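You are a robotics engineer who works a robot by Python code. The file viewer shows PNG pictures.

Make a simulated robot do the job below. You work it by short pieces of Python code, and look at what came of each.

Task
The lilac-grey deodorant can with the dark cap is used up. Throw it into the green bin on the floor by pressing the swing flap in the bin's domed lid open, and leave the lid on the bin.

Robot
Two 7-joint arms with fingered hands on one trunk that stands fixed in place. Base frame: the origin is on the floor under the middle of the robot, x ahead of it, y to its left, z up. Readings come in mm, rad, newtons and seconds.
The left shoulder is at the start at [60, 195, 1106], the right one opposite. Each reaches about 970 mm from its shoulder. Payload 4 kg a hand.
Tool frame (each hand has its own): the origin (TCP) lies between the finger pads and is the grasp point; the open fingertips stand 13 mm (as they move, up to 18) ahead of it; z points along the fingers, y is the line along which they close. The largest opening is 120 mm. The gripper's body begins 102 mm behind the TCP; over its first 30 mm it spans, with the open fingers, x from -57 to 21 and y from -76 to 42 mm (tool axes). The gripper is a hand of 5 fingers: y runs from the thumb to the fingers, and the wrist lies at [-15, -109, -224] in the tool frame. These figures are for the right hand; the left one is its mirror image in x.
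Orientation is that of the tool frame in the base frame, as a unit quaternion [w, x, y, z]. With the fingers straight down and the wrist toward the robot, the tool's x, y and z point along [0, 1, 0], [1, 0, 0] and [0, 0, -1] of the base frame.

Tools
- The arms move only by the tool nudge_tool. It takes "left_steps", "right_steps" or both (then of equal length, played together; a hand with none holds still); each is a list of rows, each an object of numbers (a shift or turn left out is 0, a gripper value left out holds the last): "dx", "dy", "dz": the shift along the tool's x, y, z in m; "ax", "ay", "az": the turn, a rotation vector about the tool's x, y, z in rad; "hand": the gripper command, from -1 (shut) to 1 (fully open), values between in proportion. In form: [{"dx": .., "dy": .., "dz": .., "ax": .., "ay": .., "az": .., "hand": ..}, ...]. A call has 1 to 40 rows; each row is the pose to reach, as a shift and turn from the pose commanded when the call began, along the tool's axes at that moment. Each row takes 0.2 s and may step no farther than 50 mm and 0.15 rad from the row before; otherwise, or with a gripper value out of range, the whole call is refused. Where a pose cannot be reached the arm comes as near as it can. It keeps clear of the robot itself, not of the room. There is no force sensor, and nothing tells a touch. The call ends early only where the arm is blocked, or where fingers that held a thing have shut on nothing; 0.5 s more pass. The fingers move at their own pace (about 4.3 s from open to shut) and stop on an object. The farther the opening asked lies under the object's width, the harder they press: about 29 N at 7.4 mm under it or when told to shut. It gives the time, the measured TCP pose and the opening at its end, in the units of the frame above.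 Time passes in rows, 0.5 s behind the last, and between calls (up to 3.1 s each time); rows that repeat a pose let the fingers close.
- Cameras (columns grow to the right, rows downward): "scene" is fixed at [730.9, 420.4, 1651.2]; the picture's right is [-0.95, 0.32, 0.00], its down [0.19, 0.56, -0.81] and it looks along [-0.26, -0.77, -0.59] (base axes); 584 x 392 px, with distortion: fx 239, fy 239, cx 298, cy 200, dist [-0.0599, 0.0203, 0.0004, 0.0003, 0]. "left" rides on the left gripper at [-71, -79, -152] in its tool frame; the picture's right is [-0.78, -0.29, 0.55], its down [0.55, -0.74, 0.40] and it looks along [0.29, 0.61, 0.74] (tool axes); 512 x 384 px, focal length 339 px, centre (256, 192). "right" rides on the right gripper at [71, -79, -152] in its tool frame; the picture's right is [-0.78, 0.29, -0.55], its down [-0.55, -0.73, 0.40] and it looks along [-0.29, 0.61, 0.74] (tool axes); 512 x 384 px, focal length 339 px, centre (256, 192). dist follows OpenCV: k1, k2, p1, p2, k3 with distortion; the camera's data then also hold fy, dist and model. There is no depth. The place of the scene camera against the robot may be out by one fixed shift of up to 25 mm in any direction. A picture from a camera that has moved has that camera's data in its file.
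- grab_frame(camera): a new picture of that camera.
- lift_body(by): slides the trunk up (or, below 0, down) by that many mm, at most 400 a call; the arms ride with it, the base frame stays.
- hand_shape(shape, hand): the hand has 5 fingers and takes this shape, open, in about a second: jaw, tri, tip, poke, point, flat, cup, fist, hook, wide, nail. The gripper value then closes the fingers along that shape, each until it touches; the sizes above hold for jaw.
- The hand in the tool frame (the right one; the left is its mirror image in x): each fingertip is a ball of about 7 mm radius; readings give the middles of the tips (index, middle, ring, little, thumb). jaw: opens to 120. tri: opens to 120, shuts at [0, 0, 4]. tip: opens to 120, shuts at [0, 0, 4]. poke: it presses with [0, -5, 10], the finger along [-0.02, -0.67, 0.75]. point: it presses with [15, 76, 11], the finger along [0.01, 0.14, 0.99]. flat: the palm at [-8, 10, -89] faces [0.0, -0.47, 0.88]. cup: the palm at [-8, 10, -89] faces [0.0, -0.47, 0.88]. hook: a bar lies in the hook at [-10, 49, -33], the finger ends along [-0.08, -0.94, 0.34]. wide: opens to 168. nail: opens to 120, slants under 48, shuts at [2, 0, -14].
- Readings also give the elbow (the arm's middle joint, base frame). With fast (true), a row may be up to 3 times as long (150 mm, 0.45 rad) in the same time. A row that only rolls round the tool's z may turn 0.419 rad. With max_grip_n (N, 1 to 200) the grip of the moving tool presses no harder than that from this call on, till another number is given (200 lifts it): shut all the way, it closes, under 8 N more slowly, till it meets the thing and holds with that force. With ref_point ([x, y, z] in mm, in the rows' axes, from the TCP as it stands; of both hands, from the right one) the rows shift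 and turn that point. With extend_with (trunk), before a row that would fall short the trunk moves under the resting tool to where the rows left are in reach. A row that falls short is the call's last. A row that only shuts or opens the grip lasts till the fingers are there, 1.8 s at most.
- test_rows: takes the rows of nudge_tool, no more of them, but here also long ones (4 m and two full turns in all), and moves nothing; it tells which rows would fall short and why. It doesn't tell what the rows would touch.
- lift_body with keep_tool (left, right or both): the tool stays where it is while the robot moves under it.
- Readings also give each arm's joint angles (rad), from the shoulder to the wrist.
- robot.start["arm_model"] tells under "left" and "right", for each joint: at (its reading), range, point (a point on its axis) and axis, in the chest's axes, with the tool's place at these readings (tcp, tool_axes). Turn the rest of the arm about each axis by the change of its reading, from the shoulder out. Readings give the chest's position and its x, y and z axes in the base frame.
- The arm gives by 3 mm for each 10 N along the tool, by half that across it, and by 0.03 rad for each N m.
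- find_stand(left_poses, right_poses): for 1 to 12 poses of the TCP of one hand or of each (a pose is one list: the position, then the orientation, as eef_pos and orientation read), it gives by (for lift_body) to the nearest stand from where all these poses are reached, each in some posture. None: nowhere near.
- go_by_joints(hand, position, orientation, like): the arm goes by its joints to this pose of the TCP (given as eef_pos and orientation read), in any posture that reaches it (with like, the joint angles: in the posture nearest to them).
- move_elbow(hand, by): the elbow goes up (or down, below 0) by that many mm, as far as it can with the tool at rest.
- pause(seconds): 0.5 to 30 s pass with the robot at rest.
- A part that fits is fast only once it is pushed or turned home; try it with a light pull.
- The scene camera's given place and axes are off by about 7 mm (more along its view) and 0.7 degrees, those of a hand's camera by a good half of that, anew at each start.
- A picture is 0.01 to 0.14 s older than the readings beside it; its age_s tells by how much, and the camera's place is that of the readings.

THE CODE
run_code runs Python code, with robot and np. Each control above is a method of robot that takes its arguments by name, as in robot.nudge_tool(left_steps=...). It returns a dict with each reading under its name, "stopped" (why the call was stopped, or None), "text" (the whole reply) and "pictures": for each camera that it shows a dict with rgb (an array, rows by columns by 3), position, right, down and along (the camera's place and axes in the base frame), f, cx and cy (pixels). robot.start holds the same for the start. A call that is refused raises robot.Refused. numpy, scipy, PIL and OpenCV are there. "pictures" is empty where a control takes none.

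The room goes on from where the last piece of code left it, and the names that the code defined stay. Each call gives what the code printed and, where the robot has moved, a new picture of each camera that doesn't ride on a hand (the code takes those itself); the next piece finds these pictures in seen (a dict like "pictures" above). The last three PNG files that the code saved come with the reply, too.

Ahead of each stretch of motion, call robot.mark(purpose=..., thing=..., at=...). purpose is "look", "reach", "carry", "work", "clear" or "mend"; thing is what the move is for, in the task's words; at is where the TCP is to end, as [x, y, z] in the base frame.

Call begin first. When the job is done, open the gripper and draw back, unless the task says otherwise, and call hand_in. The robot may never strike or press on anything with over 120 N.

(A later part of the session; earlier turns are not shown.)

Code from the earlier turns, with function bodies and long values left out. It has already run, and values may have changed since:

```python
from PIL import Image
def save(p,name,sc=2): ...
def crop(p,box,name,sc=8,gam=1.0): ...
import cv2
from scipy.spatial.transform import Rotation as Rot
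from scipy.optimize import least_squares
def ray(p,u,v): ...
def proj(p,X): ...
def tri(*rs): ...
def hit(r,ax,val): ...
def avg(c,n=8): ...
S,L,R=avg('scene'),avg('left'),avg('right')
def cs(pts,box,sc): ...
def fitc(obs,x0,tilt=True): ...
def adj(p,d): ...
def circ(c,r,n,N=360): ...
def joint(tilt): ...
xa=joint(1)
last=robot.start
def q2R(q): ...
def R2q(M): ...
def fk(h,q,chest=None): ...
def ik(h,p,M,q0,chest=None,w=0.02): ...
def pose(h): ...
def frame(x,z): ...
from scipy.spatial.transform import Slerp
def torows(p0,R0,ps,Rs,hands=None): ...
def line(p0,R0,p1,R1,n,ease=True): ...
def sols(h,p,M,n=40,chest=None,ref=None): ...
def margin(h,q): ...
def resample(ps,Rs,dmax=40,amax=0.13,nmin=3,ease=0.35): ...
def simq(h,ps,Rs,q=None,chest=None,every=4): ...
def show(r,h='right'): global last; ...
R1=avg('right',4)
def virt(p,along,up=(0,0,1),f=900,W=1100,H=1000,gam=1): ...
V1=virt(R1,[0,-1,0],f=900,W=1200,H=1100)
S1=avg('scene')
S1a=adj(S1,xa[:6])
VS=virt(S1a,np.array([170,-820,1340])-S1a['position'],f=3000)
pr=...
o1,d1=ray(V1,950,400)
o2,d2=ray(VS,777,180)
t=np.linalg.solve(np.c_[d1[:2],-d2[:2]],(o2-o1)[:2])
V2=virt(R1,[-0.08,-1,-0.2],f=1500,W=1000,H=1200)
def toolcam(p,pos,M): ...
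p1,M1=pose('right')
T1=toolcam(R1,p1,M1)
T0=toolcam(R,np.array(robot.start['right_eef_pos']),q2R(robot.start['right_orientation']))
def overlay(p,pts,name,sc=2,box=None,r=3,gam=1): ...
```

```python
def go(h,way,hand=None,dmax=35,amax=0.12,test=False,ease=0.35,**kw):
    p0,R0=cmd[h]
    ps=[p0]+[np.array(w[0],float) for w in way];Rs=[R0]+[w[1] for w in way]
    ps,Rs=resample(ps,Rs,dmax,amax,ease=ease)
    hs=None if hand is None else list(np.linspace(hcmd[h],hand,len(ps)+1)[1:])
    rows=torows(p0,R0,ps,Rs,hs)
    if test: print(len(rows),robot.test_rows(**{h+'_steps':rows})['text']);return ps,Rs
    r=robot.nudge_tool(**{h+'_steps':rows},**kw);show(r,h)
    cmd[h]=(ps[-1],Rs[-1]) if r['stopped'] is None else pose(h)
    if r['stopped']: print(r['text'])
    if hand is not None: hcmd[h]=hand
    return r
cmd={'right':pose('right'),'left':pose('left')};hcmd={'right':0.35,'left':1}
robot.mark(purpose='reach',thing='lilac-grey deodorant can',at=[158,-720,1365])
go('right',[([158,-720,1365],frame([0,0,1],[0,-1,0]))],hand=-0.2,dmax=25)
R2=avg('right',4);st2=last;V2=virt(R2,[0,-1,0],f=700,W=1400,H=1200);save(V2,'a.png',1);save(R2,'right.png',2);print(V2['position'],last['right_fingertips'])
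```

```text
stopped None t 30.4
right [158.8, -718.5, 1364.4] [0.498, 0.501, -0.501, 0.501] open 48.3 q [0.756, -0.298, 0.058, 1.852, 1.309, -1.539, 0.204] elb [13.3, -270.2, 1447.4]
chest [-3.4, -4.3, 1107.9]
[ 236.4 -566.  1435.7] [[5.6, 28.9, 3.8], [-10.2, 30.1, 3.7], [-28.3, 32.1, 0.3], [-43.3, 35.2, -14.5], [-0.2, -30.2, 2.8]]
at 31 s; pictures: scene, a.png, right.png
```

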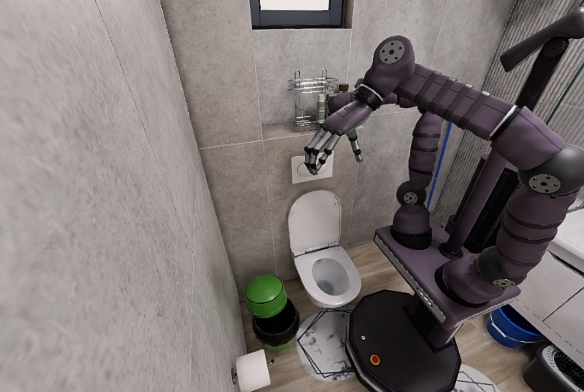

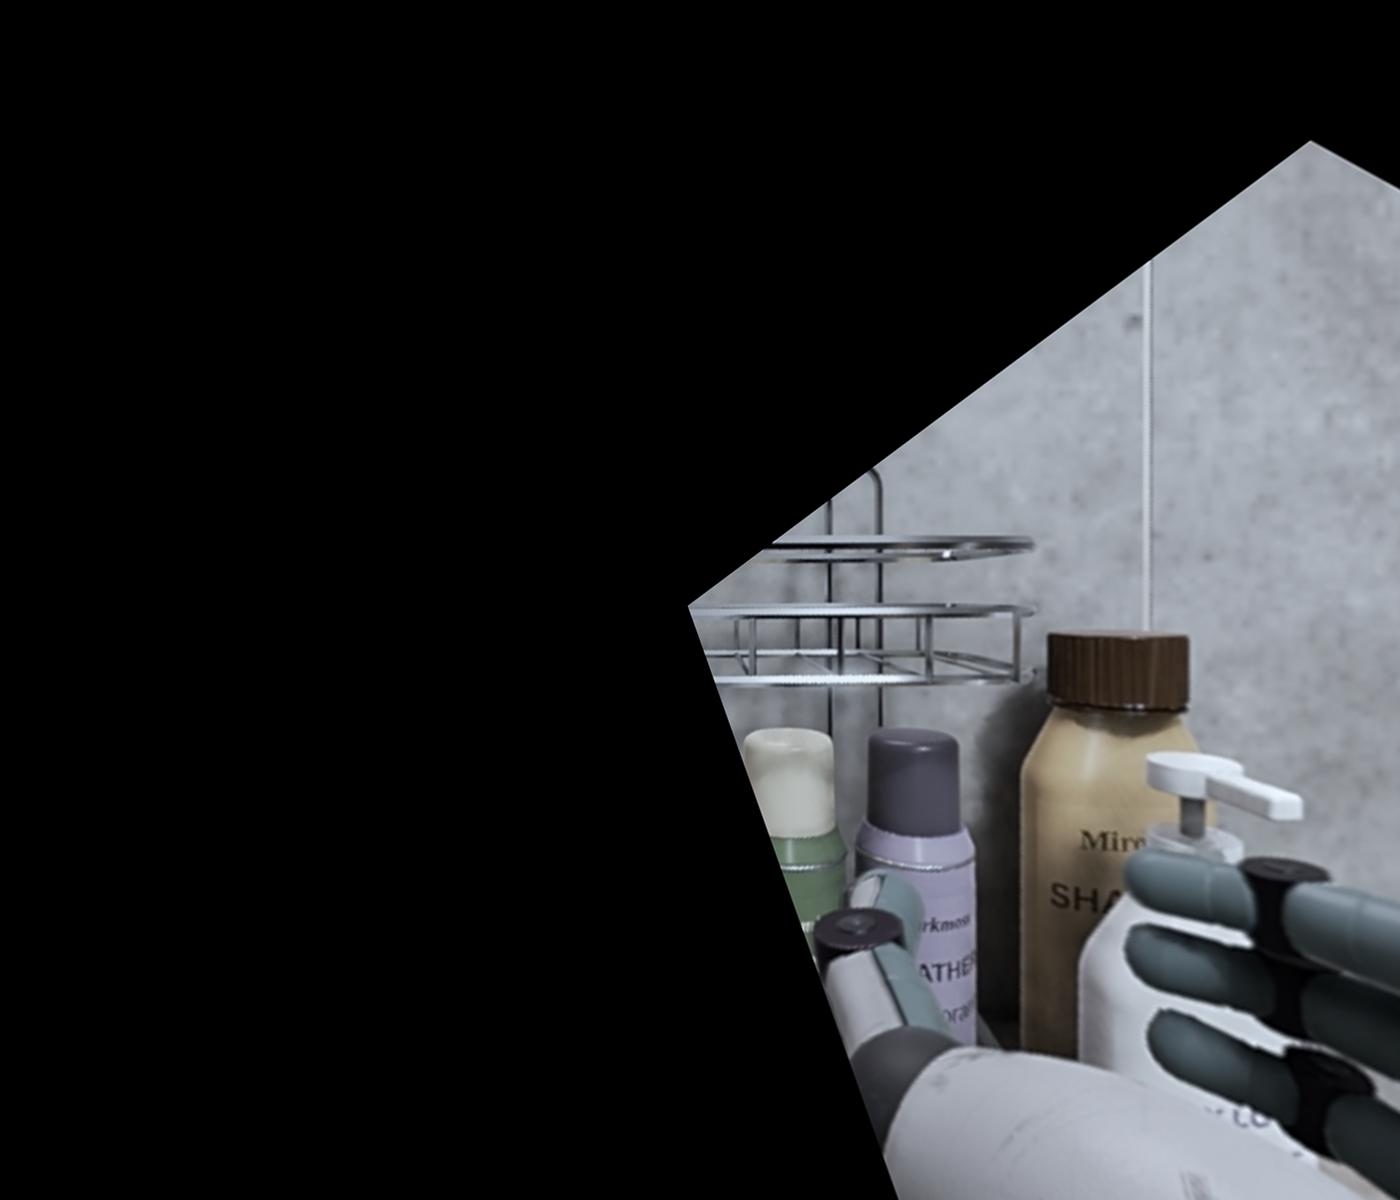

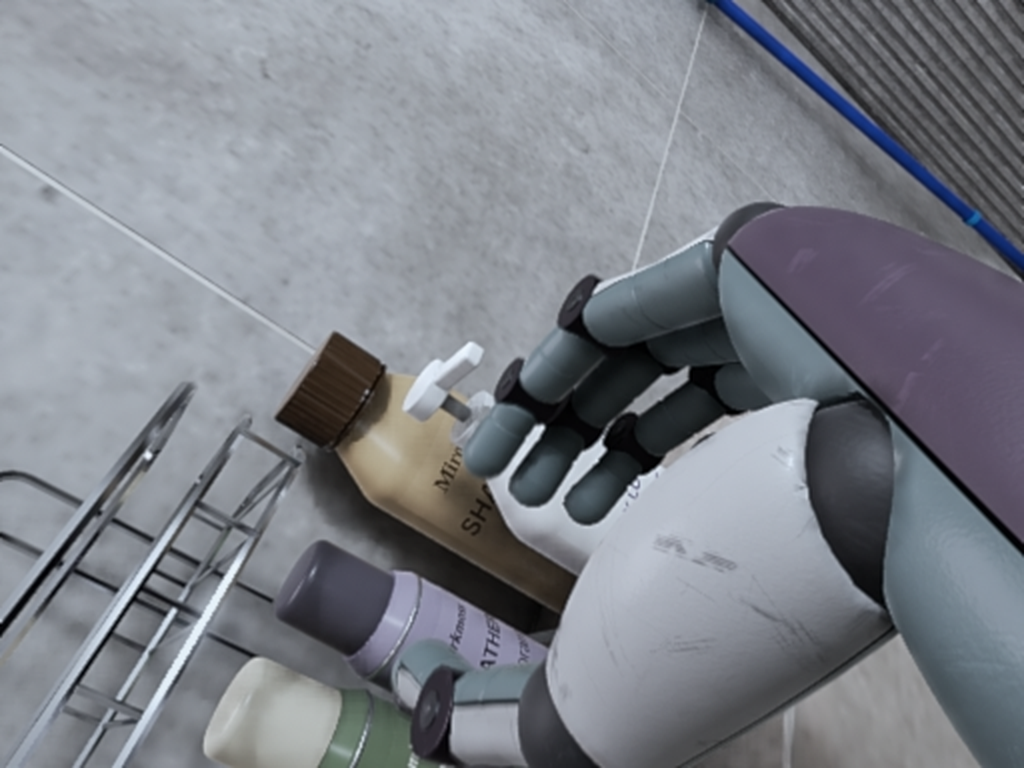

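```python
pr2={'cantop':((662,616),(913,737)),'greentop':((543,615),(788,737)),'browntop':((886,524),(1118,634)),'pump':((897,628),(1193,760)),'nozzle':((939,654),(1286,808)),'stem':((903,690),(1193,832)),'spot':((936,212),(1133,321)),'glint':((712,445),(946,554)),'post1b':((726,545),(1017,680)),'post1t':((726,487),(1017,611)),'post2b':((646,548),(929,681)),'post2t':((646,487),(929,611)),'post3t':((569,488),(840,611))}
for k,(a,b) in pr2.items(): print(k,tri(ray(V1,*a),ray(V2,*b)))
def tri2(r1,r2):
    (o1,d1),(o2,d2)=r1,r2;t=np.linalg.solve(np.c_[d1[:2],-d2[:2]],(o2-o1)[:2]);return (o1+d1*t[0]).round(1)
print('joint',tri2(ray(V1,950,400),ray(V2,1148,450)),'wires',tri2(ray(V1,658,580),ray(V2,880,700)),tri2(ray(V1,607,580),ray(V2,830,700)))
sift=cv2.SIFT_create(contrastThreshold=0.01)
def feats(p): 
    g=cv2.cvtColor(cv2.resize(p['rgb'],None,fx=2,fy=2,interpolation=cv2.INTER_CUBIC),cv2.COLOR_RGB2GRAY);return sift.detectAndCompute(g,None)
def match(a,b,th=4):
    (k1,d1),(k2,d2)=feats(a),feats(b);out=[]
    for m,n in cv2.BFMatcher().knnMatch(d1,d2,k=2):
        if m.distance<0.75*n.distance:
            u=(np.array(k1[m.queryIdx].pt)+0.5)/2;v=(np.array(k2[m.trainIdx].pt)+0.5)/2
            X,e=tri(ray(a,*u),ray(b,*v))
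            if e[0]<th and np.linalg.norm(u-v)>4: out.append((u,v,X,e[0]))
    return out
mm=match(R1,R2);print(len(mm))
for u,v,X,e in mm[::max(1,len(mm)//30)]: print(u.round(),X,e)
```

```text
cantop (array([ 153.6, -837.4, 1383. ]), [0.5, 0.5])
greentop (array([ 202.3, -834.8, 1383.6]), [0.6, 0.6])
browntop (array([  48. , -880.9, 1421.4]), [1.1, 1.1])
pump (array([  67.5, -805.7, 1381.1]), [0.2, 0.2])
nozzle (array([  65.1, -770.4, 1375.3]), [0.3, 0.3])
stem (array([  64.6, -809.1, 1356.3]), [1.3, 1.3])
spot (array([  -0.6, -948.9, 1589.6]), [1.3, 1.3])
glint (array([ 128.9, -871.3, 1456.6]), [0.9, 0.9])
post1b (array([ 134.1, -790.9, 1411.1]), [1.2, 1.2])
post1t (array([ 133.5, -792.8, 1432.7]), [0.6, 0.6])
post2b (array([ 162.7, -790.4, 1410.5]), [0.8, 0.8])
post2t (array([ 162.4, -791.6, 1432.6]), [0.5, 0.5])
post3t (array([ 190.3, -795.8, 1432.6]), [0.5, 0.5])
joint [  -7.2 -946.7 1490.2] wires [ 151.1 -897.6 1396.2] [ 175.5 -894.  1396.3]
790
[  4. 214.] [ 111.7 -942.3 1511. ] 1.3
[ 32. 100.] [ -28.5 -944.6 1577.4] 1.5
[56. 15.] [-161.8 -946.  1635.7] 1.6
[73. 87.] [ -79.2 -945.4 1554. ] 1.4
[94. 58.] [-139.4 -946.3 1561.3] 1.4
[110.  37.] [-188.3 -946.1 1567. ] 1.5
[119.  78.] [-136.2 -946.5 1518. ] 1.4
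[131.  70.] [-161.2 -945.5 1514.5] 1.3
[139. 138.] [ -70.3 -945.7 1444.1] 1.3
[155. 106.] [-132.1 -945.3 1453.3] 1.4
[167.  87.] [-177.5 -947.9 1457.1] 1.4
[177. 322.] [ 142.9 -819.3 1304.6] 0.5
[184. 149.] [ -97.8 -945.8 1381.4] 0.8
[197. 167.] [ -84.3 -947.1 1350. ] 0.9
[205.  80.] [-238.7 -947.2 1416.3] 1.2
[215.  31.] [-347.9 -946.8 1451.6] 1.3
[224.  68.] [-289.1 -946.3 1399.6] 1.0
[232.  71.] [-296.  -945.5 1384.7] 1.6
[244.  46.] [-366.  -944.6 1392.3] 1.4
[251.  79.] [-311.1 -946.4 1347.4] 1.4
[261.  86.] [-314.4 -949.1 1324.3] 1.0
[273. 108.] [-289.  -948.1 1282.6] 1.0
[282.   4.] [-556.5 -947.8 1373.1] 1.5
[293.  99.] [-342.4 -948.2 1253.6] 1.1
[300.  22.] [-549.9 -946.5 1317.4] 1.1
[312.  81.] [-424.4 -948.1 1230.9] 1.1
[325.  73.] [-478.4 -950.4 1209.3] 1.2
[343.  77.] [-507.4 -947.8 1163.5] 1.1
[361.  25.] [-727.6 -949.4 1168.6] 1.7
[380.  44.] [-726.8 -949.4 1094.9] 1.5
[412.  52.] [-816.5 -948.1  981.5] 0.8
at 31 s; pictures: none, as the robot has not moved
```

```python
p2,M2=pose('right');T2=toolcam(R2,p2,M2)
overlay(T2,last['right_fingertips'],'a.png',4,(170,90,440,384))
for x in(12,15,18): print(x,[hit(ray(T2,u/2,v/2),0,x)[1:] for u,v in [(750,225),(579,303),(509,380)]])
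for x in(6,9,12): print('thumb IP',x,hit(ray(T2,429/2,713/2),0,x)[1:])
S2=avg('scene');S2a=adj(S2,xa[:6])
VS2=virt(S2a,np.array([170,-820,1340])-S2a['position'],f=3000)
overlay(VS2,[p2+M2@np.array(t) for t in last['right_fingertips']]+[[152.8,-841,1383],[202,-838,1383]],'b.png',1)
```

```text
12 [array([ 41.8, -91.5]), array([ 64.9, -28.1]), array([50.6,  1.4])]
15 [array([ 35.6, -94.7]), array([ 57.5, -34.4]), array([44. , -6.5])]
18 [array([ 29.5, -97.8]), array([ 50.2, -40.8]), array([ 37.4, -14.3])]
thumb IP 6 [-46.9 -11.9]
thumb IP 9 [-48.4 -18.4]
thumb IP 12 [-49.8 -24.9]
at 35 s; pictures: a.png, b.png
```

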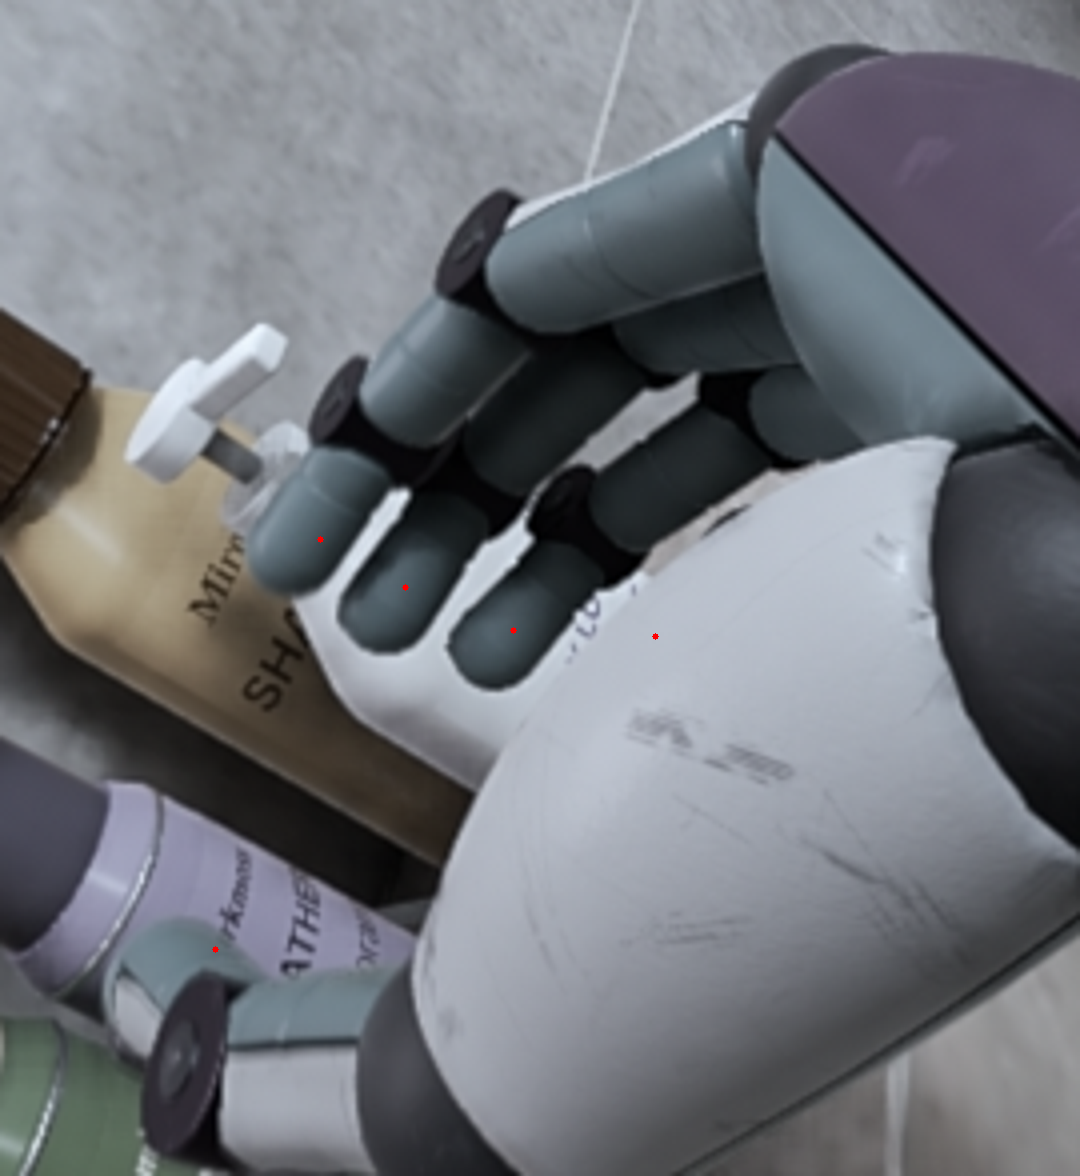

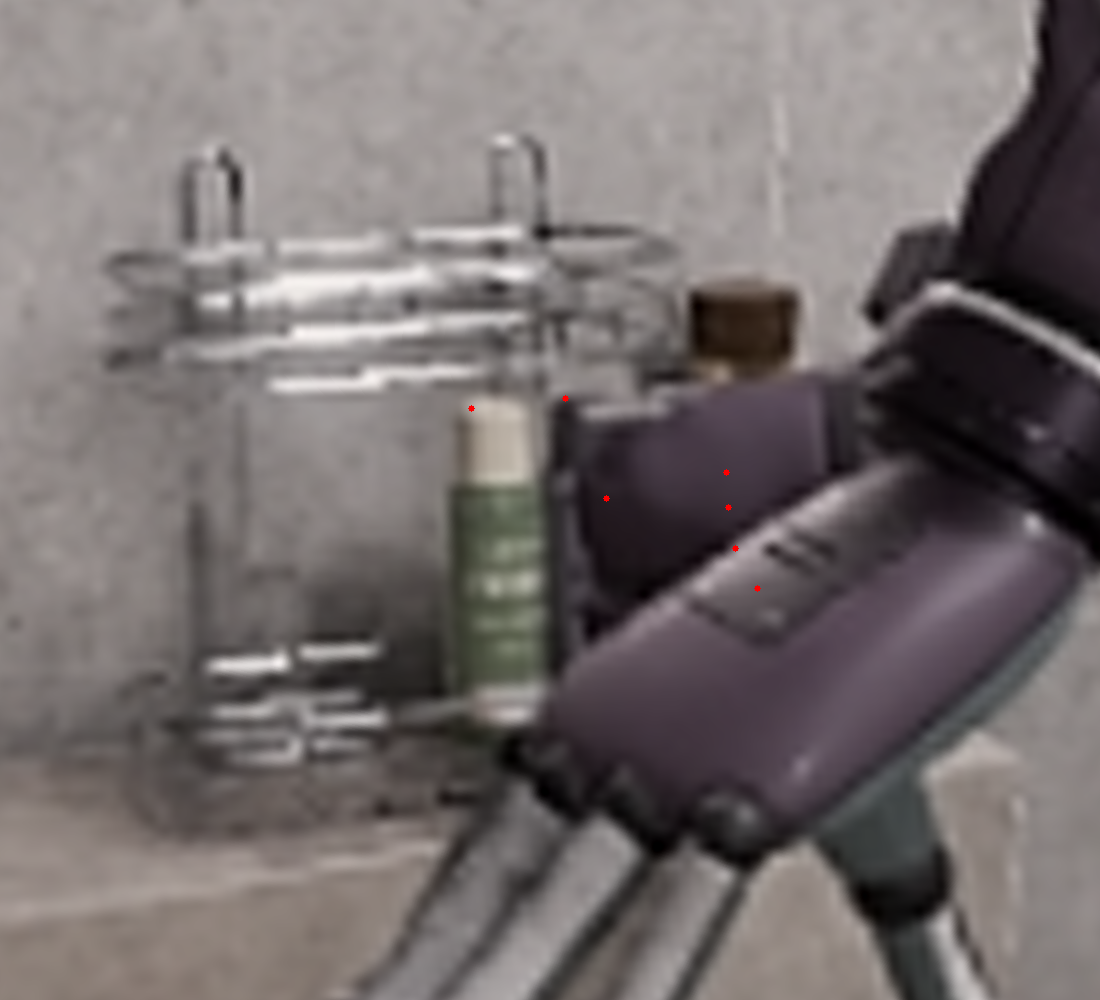

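```python
def c5(u,v): return (220+u/5,80+v/5)
def c4(u,v): return (170+u/4,90+v/4)
tipobs=[([6,67,5],c5(201,504),1),([-11,67,5],c5(306,575),1),([-27,68,0],c5(425,625),1),
([6,47.7,5],c5(157,619),1),([-11,47.7,5],c5(269,694),1),([-27,48.3,0],c5(391,744),1),
([6,30,4.5],c4(293,552),1),([-11,30.5,4.5],c4(383,610),1),([-27.5,32,0],c4(490,647),1),([0,-30.5,3.5],c4(172,988),2)]
pose1=(p1,M1);pose2=(p2,M2)
Tn=dict(T2);Tn['position']=np.array([71.,-79,-152])
for k in('right','down','along'): Tn[k]=(T0[k]+T1[k]+T2[k])/3
print(T0['position'],T1['position'],T2['position'])
def mount(p,m):
    # m: shift and turn in the camera's own axes
    C=np.stack([p['right'],p['down'],p['along']],1);return adj(p,np.r_[C@m[:3],C@m[3:6]])
mm2=mm[::4]
def f(x):
    m=x[:6];res=list(m[:3]/np.array([3,3,4]))+list(m[3:]/0.005)+list(x[6:9]/0.7)+list(x[9:12]/0.002)
    T=mount(Tn,m)
    for X,uv,s in tipobs: res+=list((proj(T,np.array(X,float))[0]-uv)/(1.5*s))
    A=adj(mount(R1,m),x[6:12]);B=mount(R2,m)
    for u,v,_,_ in mm2:
        (o1,d1),(o2,d2)=ray(A,*u),ray(B,*v);n=np.cross(o2-o1,d1);res.append(n@d2/np.linalg.norm(n)*339/0.6)
    return res
r=least_squares(f,np.zeros(12),x_scale=[1,1,1,.002,.002,.002]*2,loss='soft_l1');print(r.x,r.cost,r.fun[12:32]);mR=r.x[:6]
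def fixv(V,p,q):
    A=np.stack([p['right'],p['down'],p['along']],1);B=np.stack([q['right'],q['down'],q['along']],1)
    return adj(V,np.r_[q['position']-p['position'],Rot.from_matrix(B@np.linalg.inv(A)).as_rotvec()])
R1c=adj(mount(R1,mR),r.x[6:12]);R2c=mount(R2,mR);V1c=fixv(V1,R1,R1c);V2c=fixv(V2,R2,R2c)
for k,(a,b) in pr2.items(): print(k,tri(ray(V1c,*a),ray(V2c,*b)))
def mid(V,a,b,v):
    o,d1=ray(V,a,v);_,d2=ray(V,b,v);d1=d1/np.linalg.norm(d1[:2]);d2=d2/np.linalg.norm(d2[:2]);return o,(d1+d2)/2
print('can',tri2(mid(V1c,621,705,660),mid(V2c,868,959,790)),'green',tri2(mid(V1c,501,586,660),mid(V2c,744,834,770)))
print('rail',hit(ray(V1c,680,977),1,-790),hit(ray(V1c,722,885),1,-885),hit(ray(V1c,715,1037),1,-792),'ledge',hit(ray(V1c,1030,930),1,-946))
print('capbase',hit(ray(V1c,663,702),1,-824),'shoulder',hit(ray(V1c,663,730),1,-819))
```

```text
[  70.071  -81.282 -152.416] [  71.758  -78.901 -153.527] [  70.609  -78.27  -152.479]
[ 3.521 -1.952  6.766  0.001  0.004 -0.001 -0.242 -0.318 -0.949  0.002 -0.001 -0.   ] 29.529652282888627 [ 0.341  0.308 -0.166  0.56  -0.391  0.054  0.229  0.174 -0.309  0.087 -0.11   0.154 -0.158 -0.573  0.35  -0.615  0.208 -0.201  0.211  0.004]
cantop (array([ 145.5, -843. , 1376.8]), [0.4, 0.4])
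greentop (array([ 194.6, -842.6, 1377.2]), [0.2, 0.2])
browntop (array([  39.9, -884.2, 1415.4]), [0.0, 0.0])
pump (array([  59.9, -808.4, 1375.4]), [0.7, 0.7])
nozzle (array([  57.7, -772.7, 1369.8]), [0.5, 0.5])
stem (array([  56.8, -811.9, 1350.5]), [0.4, 0.4])
spot (array([  -7.7, -950.3, 1582.7]), [0.1, 0.1])
glint (array([ 120.7, -876.1, 1450.9]), [0.2, 0.2])
post1b (array([ 126.2, -795. , 1405.5]), [0.3, 0.3])
post1t (array([ 125.8, -796.6, 1427.2]), [0.4, 0.4])
post2b (array([ 154.8, -795.4, 1404.8]), [0.1, 0.1])
post2t (array([ 154.6, -796.3, 1427.2]), [0.4, 0.4])
post3t (array([ 182.5, -801.8, 1427.1]), [0.4, 0.4])
can [ 145.2 -843.6 1358.3] green [ 194.4 -841.6 1358.6]
rail [ 143.1 -790.  1252.7] [ 115.  -885.  1249.3] [ 130.5 -792.  1230.2] ledge [ -56.4 -946.  1202. ]
capbase [ 146.6 -824.  1344.3] shoulder [ 147.  -819.  1334.4]
at 35 s; pictures: none, as the robot has not moved
```

```python
can=np.array([145.2,-843.6]);green=np.array([194.4,-841.6]);ztop=1377
def sd_cyl(X,c,r,z0,z1):
    a=np.linalg.norm(X[:,:2]-c,axis=1)-r;b=np.maximum(z0-X[:,2],X[:,2]-z1);return np.minimum(np.maximum(a,b),0)+np.hypot(np.maximum(a,0),np.maximum(b,0))
def sd_box(X,lo,hi):
    d=np.maximum(np.array(lo)-X,X-np.array(hi));return np.minimum(d.max(1),0)+np.linalg.norm(np.maximum(d,0),axis=1)
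def sd_can(X,c): return np.minimum(sd_cyl(X,c,17.3,1300,ztop+1),sd_cyl(X,c,22.5,1205,ztop-39))
def obst(X):
    lot=np.min([sd_cyl(X,[59,-810],13,1364,1377),sd_box(X,[53,-810,1364],[64,-770,1376]),sd_cyl(X,[58,-811],5,1335,1365),sd_cyl(X,[58,-811],15,1330,1351),sd_box(X,[36,-828,1200],[80,-794,1327]),sd_box(X,[30,-830,1200],[86,-792,1317]),sd_box(X,[25,-832,1200],[91,-790,1307])],0)
    sham=np.min([sd_cyl(X,[40,-884],27,1380,1417),sd_box(X,[2,-912,1200],[78,-857,1372])],0)
    return dict(green=sd_can(X,green),lot=lot,sham=sham,upper=sd_box(X,[110,-900,1402],[430,-793,1453]),rail=sd_box(X,[110,-798,1200],[430,-793,1253]),ledge=sd_box(X,[-60,-950,0],[900,-745,1203]))
def handpts(w,shape='tri'):
    t=w/2+7;k=(w-48)
    ch=[[(6,t,4.5,7),(6,46+k*.45,-7,8),(7,59+k*.28,-35,9),(10,37,-85,11)],
        [(-11,t,4.5,7),(-11,50+k*.45,-5,8),(-11,67+k*.28,-33,9),(-10,37,-80,11)],
        [(0,-t,3.5,8),(0,-t-14,-18,10),(0,-52-k*.2,-52,12),(-2,-45,-110,22)],
        [(10,37,-85,11),(0,-30,-140,22)],[(-47,30,-92,11),(-38,-30,-140,22)],[(-15,-40,-135,36),(-15,-109,-224,50)],[(71,-79,-152,25),(40,-79,-170,25)]]
    if shape=='tri': ch+=[[(-28,0,-60,8),(-28,5,-35,8),(-28,37,-28,9),(-28,35,-83,11)],[(-46,0,-65,8),(-46,8,-45,8),(-46,34,-45,9),(-47,30,-92,11)]]
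    else: ch+=[[(-27,t+1,0,7),(-28,48+k*.45,-10,8),(-28,63+k*.28,-38,9),(-28,35,-83,11)],[(-42,t+4,-15,7),(-44,48+k*.45,-26,8),(-46,56+k*.28,-52,9),(-47,30,-92,11)]]
    return np.vstack([np.linspace(a,b,7) for c in ch for a,b in zip(c[:-1],c[1:])])
def gframe(phi,al,roll=0):
    phi,al=np.radians([phi,al]);M=frame([0,0,1],[np.sin(phi)*np.cos(al),-np.cos(phi)*np.cos(al),-np.sin(al)])
    return M@Rot.from_rotvec([0,0,np.radians(roll)]).as_matrix()
def clear(p,M,w,shape='tri'):
    H=handpts(w,shape);X=p+H[:,:3]@M.T;d={k:round(float((v-H[:,3]).min()),1) for k,v in obst(X).items()};d['can']=round(float((sd_can(X,can)-H[:,3]).min()),1);return d
for al in(20,35,45,55):
    for phi in(20,30,40,50):
        M=gframe(phi,al);p=np.r_[can,1362]-M@np.array([-2,0,4])
        q,e=ik('right',p,M,np.array(last['right_joint angles']))
        c=clear(p,M,46);print(al,phi,{k:c[k] for k in('green','lot','sham','upper','can')},'jawlot',clear(p,M,46,'jaw')['lot'],q.round(2),round(e,3))
```

```text
20 20 {'green': -2.9, 'lot': -7.2, 'sham': 7.9, 'upper': 11.7, 'can': 4.7} jawlot -8.1 [ 0.67 -0.27 -0.4   1.49  1.7  -0.83 -0.51] 0.0
20 30 {'green': 1.1, 'lot': -9.8, 'sham': -0.9, 'upper': 13.5, 'can': 4.7} jawlot -18.4 [ 0.42 -0.38 -0.61  1.52  1.69 -0.69 -0.66] 0.001
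20 40 {'green': 5.9, 'lot': -14.3, 'sham': -10.6, 'upper': 14.7, 'can': 4.7} jawlot -16.6 [ 0.02 -0.61 -0.78  1.51  1.58 -0.72 -0.87] 0.001
20 50 {'green': 11.0, 'lot': -16.0, 'sham': -13.5, 'upper': 15.2, 'can': 4.7} jawlot -14.3 [-0.25 -0.84 -0.78  1.47  1.54 -0.78 -1.18] 0.001
35 20 {'green': -3.2, 'lot': -0.7, 'sham': 7.8, 'upper': -1.3, 'can': 4.7} jawlot -9.4 [ 0.63 -0.2  -0.48  1.27  2.06 -0.97 -0.99] 0.001
35 30 {'green': 0.7, 'lot': -5.5, 'sham': -1.5, 'upper': 1.6, 'can': 4.7} jawlot -11.1 [ 0.12 -0.37 -0.79  1.3   1.89 -0.96 -1.1 ] 0.001
35 40 {'green': 5.4, 'lot': -11.9, 'sham': -7.7, 'upper': 3.8, 'can': 4.7} jawlot -15.1 [-0.23 -0.6  -0.82  1.29  1.68 -1.05 -1.26] 0.001
35 50 {'green': 10.5, 'lot': -15.8, 'sham': -6.4, 'upper': 4.7, 'can': 4.7} jawlot -12.8 [-0.39 -0.77 -0.78  1.26  1.63 -1.08 -1.48] 0.001
45 20 {'green': -3.7, 'lot': 6.2, 'sham': 7.3, 'upper': -9.1, 'can': 4.7} jawlot -7.5 [ 0.83 -0.09 -0.39  1.09  2.3  -1.1  -1.27] 0.001
45 30 {'green': 0.4, 'lot': 2.2, 'sham': -2.1, 'upper': -6.5, 'can': 4.7} jawlot -15.5 [ 0.51 -0.17 -0.7   1.15  2.35 -0.97 -1.44] 0.001
45 40 {'green': 5.1, 'lot': -10.2, 'sham': -3.5, 'upper': -3.2, 'can': 4.7} jawlot -11.3 [-0.41 -0.56 -0.9   1.11  1.69 -1.26 -1.45] 0.001
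45 50 {'green': 10.2, 'lot': -10.3, 'sham': -1.2, 'upper': -1.9, 'can': 4.7} jawlot -3.3 [-0.51 -0.69 -0.82  1.09  1.64 -1.26 -1.65] 0.001
55 20 {'green': -4.4, 'lot': 13.1, 'sham': 6.2, 'upper': -16.3, 'can': 4.7} jawlot -5.0 [ 1.14  0.04 -0.16  0.84  2.45 -1.29 -1.51] 0.001
55 30 {'green': 0.2, 'lot': 3.2, 'sham': -0.4, 'upper': -13.5, 'can': 4.7} jawlot -9.7 [ 1.03 -0.03 -0.35  0.95  2.61 -1.13 -1.7 ] 0.001
55 40 {'green': 4.8, 'lot': -2.1, 'sham': 0.8, 'upper': -9.1, 'can': 4.7} jawlot -2.9 [ 0.9  -0.07 -0.55  1.02  2.79 -1.01 -1.93] 0.001
55 50 {'green': 9.9, 'lot': -0.5, 'sham': 4.2, 'upper': -8.0, 'can': 4.7} jawlot 8.1 [-0.7  -0.62 -0.9   0.89  1.57 -1.45 -1.82] 0.001
at 35 s; pictures: none, as the robot has not moved
```

```python
_hp=handpts
def handpts(w,shape='tri'):
    if shape!='tip': return _hp(w,shape)
    H=_hp(w,'tri');c=[(-11,0,-60,8),(-11,5,-35,8),(-11,37,-28,9),(-10,37,-80,11)]
    H[21:42]=np.vstack([np.linspace(a,b,7) for a,b in zip(c[:-1],c[1:])]);return H
for shape,xo in(('tri',-1.2),('tip',3)):
    out=[]
    for al in range(0,50,5):
        for phi in range(5,45,5):
            for roll in(-20,-10,0,10,20):
                for z in(1356,1362,1367):
                    M=gframe(phi,al,roll);p=np.r_[can,z]-M@np.array([xo,0,4]);c=clear(p,M,43,shape)
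                    out.append((min(c[k] for k in('green','lot','sham','upper')),al,phi,roll,z,c))
    out.sort(key=lambda t:-t[0]);print(shape)
    for o in out[:8]: print(o)
    for o in [o for o in out if o[3]==0][:4]: print(o)
```

```text
tri
(0.7, 30, 15, -20, 1356, {'green': 0.7, 'lot': 4.3, 'sham': 7.8, 'upper': 1.5, 'rail': 85.5, 'ledge': 135.4, 'can': 1.5})
(0.7, 30, 15, -20, 1362, {'green': 0.7, 'lot': 4.4, 'sham': 9.3, 'upper': 1.5, 'rail': 91.5, 'ledge': 141.4, 'can': 1.5})
(0.5, 30, 15, -20, 1367, {'green': 0.7, 'lot': 5.4, 'sham': 11.6, 'upper': 0.5, 'rail': 96.5, 'ledge': 146.4, 'can': 2.1})
(0.4, 40, 25, -10, 1362, {'green': 2.4, 'lot': 1.0, 'sham': 1.9, 'upper': 0.4, 'rail': 100.0, 'ledge': 148.1, 'can': 3.1})
(0.4, 40, 25, -10, 1367, {'green': 2.4, 'lot': 1.0, 'sham': 5.0, 'upper': 0.4, 'rail': 105.0, 'ledge': 153.1, 'can': 3.1})
(0.3, 25, 15, -20, 1356, {'green': 0.3, 'lot': 4.1, 'sham': 8.4, 'upper': 3.7, 'rail': 80.1, 'ledge': 130.0, 'can': 1.1})
(0.3, 25, 15, -20, 1362, {'green': 0.3, 'lot': 4.4, 'sham': 9.5, 'upper': 3.7, 'rail': 86.1, 'ledge': 136.0, 'can': 1.1})
(0.3, 25, 15, -20, 1367, {'green': 0.3, 'lot': 4.4, 'sham': 11.5, 'upper': 1.3, 'rail': 91.1, 'ledge': 141.0, 'can': 2.0})
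(0.0, 30, 25, 0, 1367, {'green': 0.0, 'lot': 0.0, 'sham': 4.6, 'upper': 1.1, 'rail': 91.6, 'ledge': 140.7, 'can': 3.2})
(-0.1, 35, 25, 0, 1362, {'green': -0.1, 'lot': 0.5, 'sham': 4.4, 'upper': 0.7, 'rail': 92.4, 'ledge': 141.4, 'can': 3.2})
(-0.2, 40, 25, 0, 1356, {'green': -0.2, 'lot': 0.9, 'sham': 4.0, 'upper': 0.9, 'rail': 92.2, 'ledge': 138.2, 'can': 3.2})
(-1.7, 30, 20, 0, 1367, {'green': -1.7, 'lot': -1.7, 'sham': 9.1, 'upper': -0.6, 'rail': 91.5, 'ledge': 140.7, 'can': 3.2})
tip
(3.0, 30, 15, -20, 1362, {'green': 3.0, 'lot': 3.1, 'sham': 21.4, 'upper': 3.9, 'rail': 88.2, 'ledge': 138.0, 'can': 1.3})
(3.0, 30, 15, -20, 1367, {'green': 3.0, 'lot': 3.4, 'sham': 24.2, 'upper': 3.9, 'rail': 93.2, 'ledge': 143.0, 'can': 1.3})
(2.5, 25, 15, -20, 1362, {'green': 2.5, 'lot': 3.2, 'sham': 21.4, 'upper': 5.6, 'rail': 82.6, 'ledge': 132.5, 'can': 1.1})
(2.5, 25, 15, -20, 1367, {'green': 2.5, 'lot': 3.2, 'sham': 24.0, 'upper': 5.0, 'rail': 87.6, 'ledge': 137.5, 'can': 1.1})
(2.5, 35, 20, -10, 1367, {'green': 2.5, 'lot': 2.8, 'sham': 18.0, 'upper': 2.9, 'rail': 96.0, 'ledge': 145.7, 'can': 2.7})
(1.9, 20, 15, -20, 1362, {'green': 1.9, 'lot': 3.3, 'sham': 21.3, 'upper': 7.8, 'rail': 77.2, 'ledge': 127.1, 'can': 0.9})
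(1.9, 20, 15, -20, 1367, {'green': 1.9, 'lot': 3.3, 'sham': 23.8, 'upper': 6.1, 'rail': 82.2, 'ledge': 132.1, 'can': 0.9})
(1.8, 30, 20, -10, 1356, {'green': 2.1, 'lot': 1.8, 'sham': 11.9, 'upper': 9.5, 'rail': 79.1, 'ledge': 128.9, 'can': 2.6})
(1.2, 30, 25, 0, 1367, {'green': 1.6, 'lot': 1.2, 'sham': 10.9, 'upper': 5.1, 'rail': 88.1, 'ledge': 137.1, 'can': 3.3})
(1.2, 35, 25, 0, 1356, {'green': 1.8, 'lot': 1.2, 'sham': 6.7, 'upper': 9.6, 'rail': 83.1, 'ledge': 132.0, 'can': 3.3})
(1.2, 35, 25, 0, 1362, {'green': 1.8, 'lot': 1.2, 'sham': 9.1, 'upper': 4.8, 'rail': 89.1, 'ledge': 138.0, 'can': 3.3})
(1.2, 40, 25, 0, 1356, {'green': 1.9, 'lot': 1.2, 'sham': 6.7, 'upper': 4.9, 'rail': 89.2, 'ledge': 138.0, 'can': 3.3})
at 35 s; pictures: none, as the robot has not moved
```

```python
robot.mark(purpose='reach',thing='lilac-grey deodorant can',at=[145,-841,1364])
show(robot.hand_shape(shape='tri',hand='right'));hcmd['right']=1
print(last['right_fingertips'])
R3=avg('right',3);save(R3,'right.png',2)
S2=avg('scene',3);crop(S2,(290,60,400,150),'a.png',9)
```

```text
stopped None t 35.8
right [159.2, -718.6, 1364.2] [0.497, 0.501, -0.5, 0.501] open 112.6 q [0.756, -0.298, 0.058, 1.852, 1.309, -1.539, 0.206] elb [13.3, -270.2, 1447.4]
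chest [-3.4, -4.3, 1107.9]
[[9.2, 67.1, 4.8], [-9.1, 66.2, 5.5], [-24.5, -10.8, -60.2], [-38.0, -10.5, -68.5], [1.2, -66.2, 2.0]]
at 37 s; pictures: scene, right.png, a.png
```

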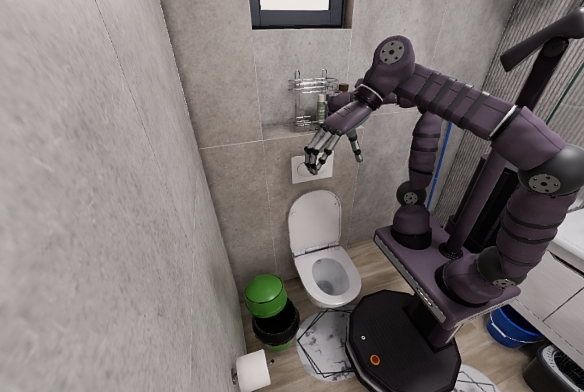

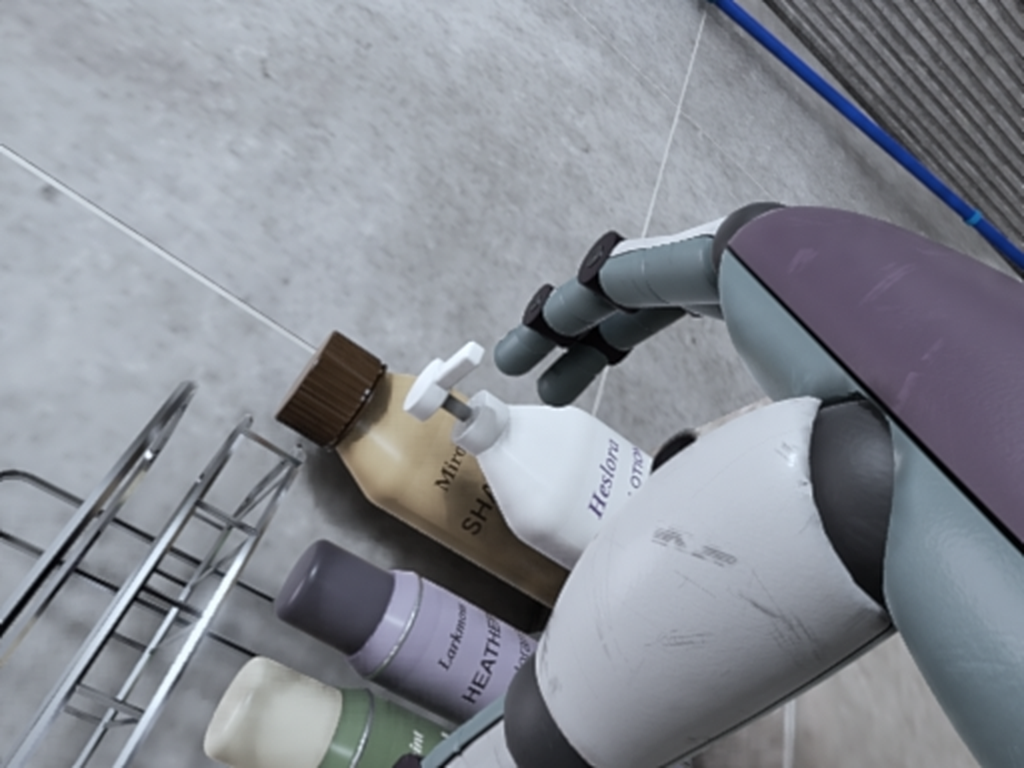

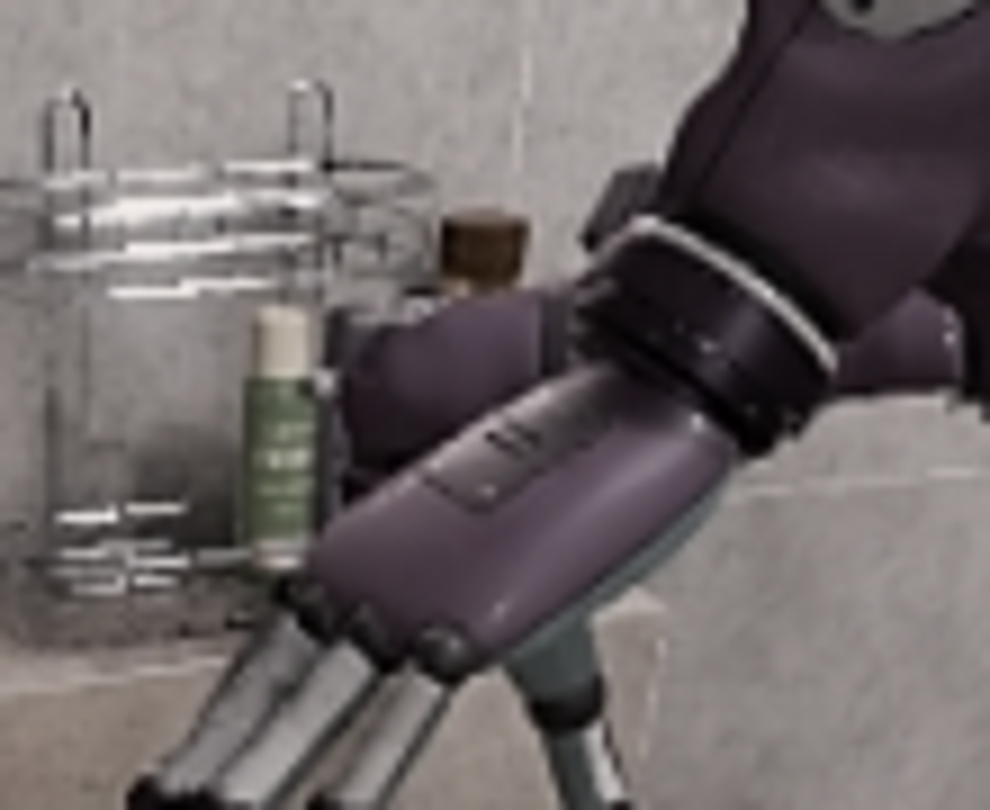

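```python
Tc=mount(Tn,mR)
print('ring pip',[hit(ray(Tc,677/2,445/2),0,x) for x in(-18,-21)])
for x in(13,14.5,16): print(x,[hit(ray(Tc,u/2,v/2),0,x)[1:] for u,v in [(579,303),(509,380)]])
for x in(8,10): print('thumb IP',x,hit(ray(Tc,429/2,713/2),0,x)[1:])
print('ring dip/pip jaw48',hit(ray(Tc,*c4(560,500)),0,-20),hit(ray(Tc,*c4(715,385)),0,-20),'mid dip',hit(ray(Tc,*c4(465,490)),0,-11))
def handpts(w,shape='tri'):
    t=w/2+6.5;k=(w-48)
    ch=[[(9,t,4.5,7),(9,46+k*.45,-7,8),(9,57+k*.28,-35,9),(10,37,-85,11)],
        [(-9,t,4.5,7),(-9,50+k*.45,-5,8),(-9,64+k*.28,-33,9),(-10,37,-80,11)],
        [(0,-t,3.5,8),(0,-t-14,-18,10),(0,-50-k*.2,-52,12),(-2,-45,-110,22)],
        [(10,37,-85,11),(0,-30,-140,22)],[(-47,30,-92,11),(-38,-30,-140,22)],[(-15,-40,-135,36),(-15,-109,-224,50)],[(71,-79,-152,25),(40,-79,-170,25)],
        [(-24.5,-11,-60,8),(-26,-8,-38,8),(-28,24,-33,9),(-28,35,-83,11)],[(-38,-10,-68,8),(-41,-7,-52,8),(-44,19,-50,9),(-47,30,-92,11)]]
    return np.vstack([np.linspace(a,b,7) for c in ch for a,b in zip(c[:-1],c[1:])])
out=[]
for al in range(15,50,5):
    for phi in range(14,40,3):
        for roll in(-10,-5,0):
            for z in(1360,1363):
                M=gframe(phi,al,roll);p=np.r_[can,z]-M@np.array([0,0,4]);c=clear(p,M,44)
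                out.append((min(c[k] for k in('green','lot','sham','upper')),al,phi,roll,z,c))
out.sort(key=lambda t:-t[0])
for o in out[:10]: print(o)
```

```text
ring pip [array([-18. ,  27.6, -47.3]), array([-21. ,  31.1, -43.7])]
13 [array([ 59.8, -35.6]), array([46.5, -8.7])]
14.5 [array([ 56.1, -38.7]), array([ 43.2, -12.5])]
16 [array([ 52.5, -41.9]), array([ 40. , -16.4])]
thumb IP 8 [-43.5 -21.8]
thumb IP 10 [-44.5 -26.1]
ring dip/pip jaw48 [-20.   46.  -19.5] [-20.   52.6 -47.8] mid dip [-11.   46.8  -8.3]
(1.7, 40, 26, -5, 1360, {'green': 2.1, 'lot': 2.0, 'sham': 1.7, 'upper': 2.2, 'rail': 101.5, 'ledge': 144.7, 'can': 3.2})
(1.6, 40, 29, -10, 1363, {'green': 4.9, 'lot': 1.6, 'sham': 3.1, 'upper': 1.9, 'rail': 102.4, 'ledge': 148.5, 'can': 3.0})
(1.3, 40, 26, -10, 1360, {'green': 3.6, 'lot': 1.8, 'sham': 1.9, 'upper': 1.3, 'rail': 99.8, 'ledge': 145.5, 'can': 3.0})
(1.3, 40, 26, -10, 1363, {'green': 3.6, 'lot': 4.1, 'sham': 3.4, 'upper': 1.3, 'rail': 102.7, 'ledge': 148.5, 'can': 3.0})
(0.9, 35, 20, -10, 1360, {'green': 0.9, 'lot': 4.4, 'sham': 5.6, 'upper': 3.0, 'rail': 96.8, 'ledge': 145.2, 'can': 3.0})
(0.9, 35, 20, -10, 1363, {'green': 0.9, 'lot': 5.3, 'sham': 6.3, 'upper': 3.0, 'rail': 99.8, 'ledge': 148.2, 'can': 3.0})
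(0.9, 35, 23, -10, 1363, {'green': 2.1, 'lot': 0.9, 'sham': 4.2, 'upper': 4.3, 'rail': 99.9, 'ledge': 148.2, 'can': 3.0})
(0.9, 40, 23, -5, 1360, {'green': 0.9, 'lot': 5.5, 'sham': 4.2, 'upper': 2.0, 'rail': 101.2, 'ledge': 144.7, 'can': 3.2})
(0.8, 35, 23, -5, 1360, {'green': 0.8, 'lot': 2.1, 'sham': 4.7, 'upper': 5.9, 'rail': 95.2, 'ledge': 144.4, 'can': 3.2})
(0.8, 35, 23, -5, 1363, {'green': 0.8, 'lot': 3.1, 'sham': 4.7, 'upper': 4.2, 'rail': 98.2, 'ledge': 147.4, 'can': 3.2})
at 37 s; pictures: none, as the robot has not moved
```

```python
Mg=gframe(24,35,-5);pg=np.r_[can,1362]-Mg@np.array([0,0,4]);ppre=pg+[2,48,0]
p0,R0=cmd['right'];n=18;t=np.arange(1,n+1)/n
sm=lambda t:(lambda t:t*t*(3-2*t))(np.clip(t,0,1))
Rs=list(Slerp([0,1],Rot.from_matrix([R0,Mg]))(sm(t/0.8)).as_matrix());ps=[p0+(ppre-p0)*s for s in sm(t**1.8)]
for i,(p,M) in enumerate(zip(ps,Rs)):
    w=max(45,120-26*0.2*(i+1));print(i,p.round(),round(w),clear(p,M,w))
for s in np.linspace(0,1,6): print(clear(ppre+(pg-ppre)*s,Mg,45))
rows=torows(p0,R0,ps,Rs,[-0.25]*n)
print(robot.test_rows(right_steps=rows+torows(p0,R0,[pg],[Mg]))['text'])
```

```text
0 [ 158. -720. 1365.] 115 {'green': 94.7, 'lot': 47.2, 'sham': 126.0, 'upper': 68.2, 'rail': 117.7, 'ledge': 131.3, 'can': 101.3}
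1 [ 158. -720. 1365.] 110 {'green': 94.9, 'lot': 47.6, 'sham': 125.1, 'upper': 66.4, 'rail': 117.2, 'ledge': 132.7, 'can': 99.6}
2 [ 158. -720. 1365.] 104 {'green': 95.4, 'lot': 46.8, 'sham': 123.6, 'upper': 63.9, 'rail': 116.6, 'ledge': 134.8, 'can': 97.4}
3 [ 158. -721. 1365.] 99 {'green': 95.9, 'lot': 45.2, 'sham': 121.4, 'upper': 60.8, 'rail': 115.8, 'ledge': 137.3, 'can': 94.8}
4 [ 158. -722. 1365.] 94 {'green': 96.2, 'lot': 42.9, 'sham': 118.7, 'upper': 57.3, 'rail': 114.7, 'ledge': 140.0, 'can': 91.7}
5 [ 157. -724. 1365.] 89 {'green': 95.9, 'lot': 40.1, 'sham': 115.4, 'upper': 53.4, 'rail': 113.3, 'ledge': 142.6, 'can': 86.8}
6 [ 157. -726. 1365.] 84 {'green': 94.8, 'lot': 37.1, 'sham': 111.6, 'upper': 49.1, 'rail': 111.6, 'ledge': 144.9, 'can': 81.2}
7 [ 156. -730. 1365.] 78 {'green': 92.7, 'lot': 33.9, 'sham': 107.2, 'upper': 44.5, 'rail': 109.6, 'ledge': 146.8, 'can': 75.1}
8 [ 156. -735. 1365.] 73 {'green': 89.4, 'lot': 30.8, 'sham': 102.0, 'upper': 39.7, 'rail': 107.3, 'ledge': 148.2, 'can': 68.4}
9 [ 155. -740. 1365.] 68 {'green': 84.6, 'lot': 26.9, 'sham': 95.3, 'upper': 34.0, 'rail': 104.8, 'ledge': 148.0, 'can': 61.2}
10 [ 154. -747. 1365.] 63 {'green': 77.8, 'lot': 21.2, 'sham': 87.8, 'upper': 27.4, 'rail': 102.4, 'ledge': 147.7, 'can': 53.5}
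11 [ 152. -754. 1365.] 58 {'green': 71.2, 'lot': 14.4, 'sham': 80.2, 'upper': 21.3, 'rail': 100.2, 'ledge': 147.4, 'can': 45.7}
12 [ 151. -762. 1365.] 52 {'green': 64.8, 'lot': 8.7, 'sham': 72.8, 'upper': 16.1, 'rail': 98.4, 'ledge': 147.0, 'can': 37.9}
13 [ 150. -771. 1365.] 47 {'green': 57.0, 'lot': 6.7, 'sham': 65.9, 'upper': 11.9, 'rail': 97.2, 'ledge': 146.7, 'can': 30.4}
14 [ 148. -779. 1364.] 45 {'green': 49.8, 'lot': 5.9, 'sham': 59.0, 'upper': 9.9, 'rail': 96.6, 'ledge': 146.6, 'can': 23.5}
15 [ 147. -786. 1364.] 45 {'green': 44.0, 'lot': 4.8, 'sham': 52.4, 'upper': 10.4, 'rail': 96.5, 'ledge': 146.5, 'can': 17.7}
16 [ 146. -791. 1364.] 45 {'green': 39.7, 'lot': 4.0, 'sham': 47.7, 'upper': 11.0, 'rail': 96.6, 'ledge': 146.5, 'can': 13.8}
17 [ 146. -793. 1364.] 45 {'green': 37.9, 'lot': 3.1, 'sham': 45.9, 'upper': 11.2, 'rail': 96.7, 'ledge': 146.4, 'can': 12.4}
{'green': 37.9, 'lot': 3.1, 'sham': 45.9, 'upper': 11.2, 'rail': 96.7, 'ledge': 146.4, 'can': 12.4}
{'green': 29.2, 'lot': -2.6, 'sham': 37.5, 'upper': 11.5, 'rail': 97.7, 'ledge': 146.4, 'can': 5.3}
{'green': 20.7, 'lot': -4.4, 'sham': 28.8, 'upper': 11.8, 'rail': 99.3, 'ledge': 146.4, 'can': -0.0}
{'green': 12.9, 'lot': -2.1, 'sham': 20.4, 'upper': 12.1, 'rail': 99.4, 'ledge': 146.4, 'can': -2.2}
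{'green': 6.0, 'lot': 1.4, 'sham': 12.0, 'upper': 11.1, 'rail': 97.9, 'ledge': 146.4, 'can': -0.4}
{'green': 0.9, 'lot': 0.9, 'sham': 3.5, 'upper': 5.4, 'rail': 97.3, 'ledge': 146.4, 'can': 3.6}
every row is in reach
right fingertips at the last pose, as now bent (base frame): [[91.0, -880.0, 1374.0], [85.0, -871.0, 1359.0], [125.0, -776.0, 1382.0], [119.0, -764.0, 1375.0], [206.0, -812.0, 1358.0]]
at 40 s; pictures: scene
```

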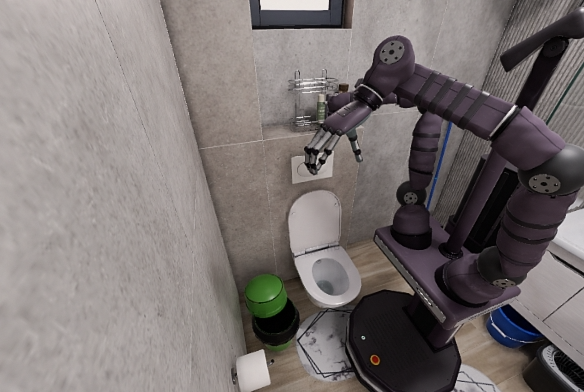

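```python
def mc(p,M,w):
    H=handpts(w);X=p+H[:,:3]@M.T;o=obst(X);return min(min((v-H[:,3]).min() for v in o.values()),(sd_can(X,can)-H[:,3]).min()+1)
for dy in(48,36,28,20,14,8,4,0):
    best=[]
    for phi in range(0,30,3):
        for dx in((-4,-2,0,2,4) if dy else (-1,0)):
            for dz in((0,4,8) if dy>4 else (0,2)):
                M=gframe(phi,35,-5);p=np.r_[can,1362]+[dx,dy,dz]-M@np.array([0,0,4]);best.append((round(mc(p,M,45),1),phi,dx,dz))
    best.sort(reverse=True);print(dy,best[:4])
```

```text
48 [(np.float64(12.1), 0, 4, 0), (np.float64(12.1), 0, 2, 0), (np.float64(11.3), 3, 4, 0), (np.float64(11.1), 0, 0, 4)]
36 [(np.float64(9.9), 0, 2, 0), (np.float64(9.4), 6, 4, 0), (np.float64(9.4), 3, 2, 0), (np.float64(9.3), 0, 0, 4)]
28 [(np.float64(9.2), 0, 0, 4), (np.float64(9.0), 3, 0, 4), (np.float64(9.0), 0, 0, 0), (np.float64(8.6), 0, -2, 4)]
20 [(np.float64(4.6), 0, -2, 4), (np.float64(4.6), 0, -2, 0), (np.float64(4.4), 6, 0, 8), (np.float64(4.3), 3, 0, 4)]
14 [(np.float64(3.9), 24, -4, 8), (np.float64(3.0), 27, -4, 8), (np.float64(2.8), 21, -4, 8), (np.float64(2.7), 12, 0, 8)]
8 [(np.float64(3.9), 24, -4, 8), (np.float64(3.5), 24, -2, 8), (np.float64(3.4), 24, -2, 4), (np.float64(3.4), 24, -4, 4)]
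4 [(np.float64(2.9), 24, 0, 2), (np.float64(2.9), 24, 0, 0), (np.float64(2.8), 21, -2, 2), (np.float64(2.0), 21, -4, 2)]
0 [(np.float64(1.1), 24, -1, 2), (np.float64(0.9), 24, 0, 2), (np.float64(0.9), 24, 0, 0), (np.float64(0.6), 21, -1, 2)]
at 40 s; pictures: none, as the robot has not moved
```

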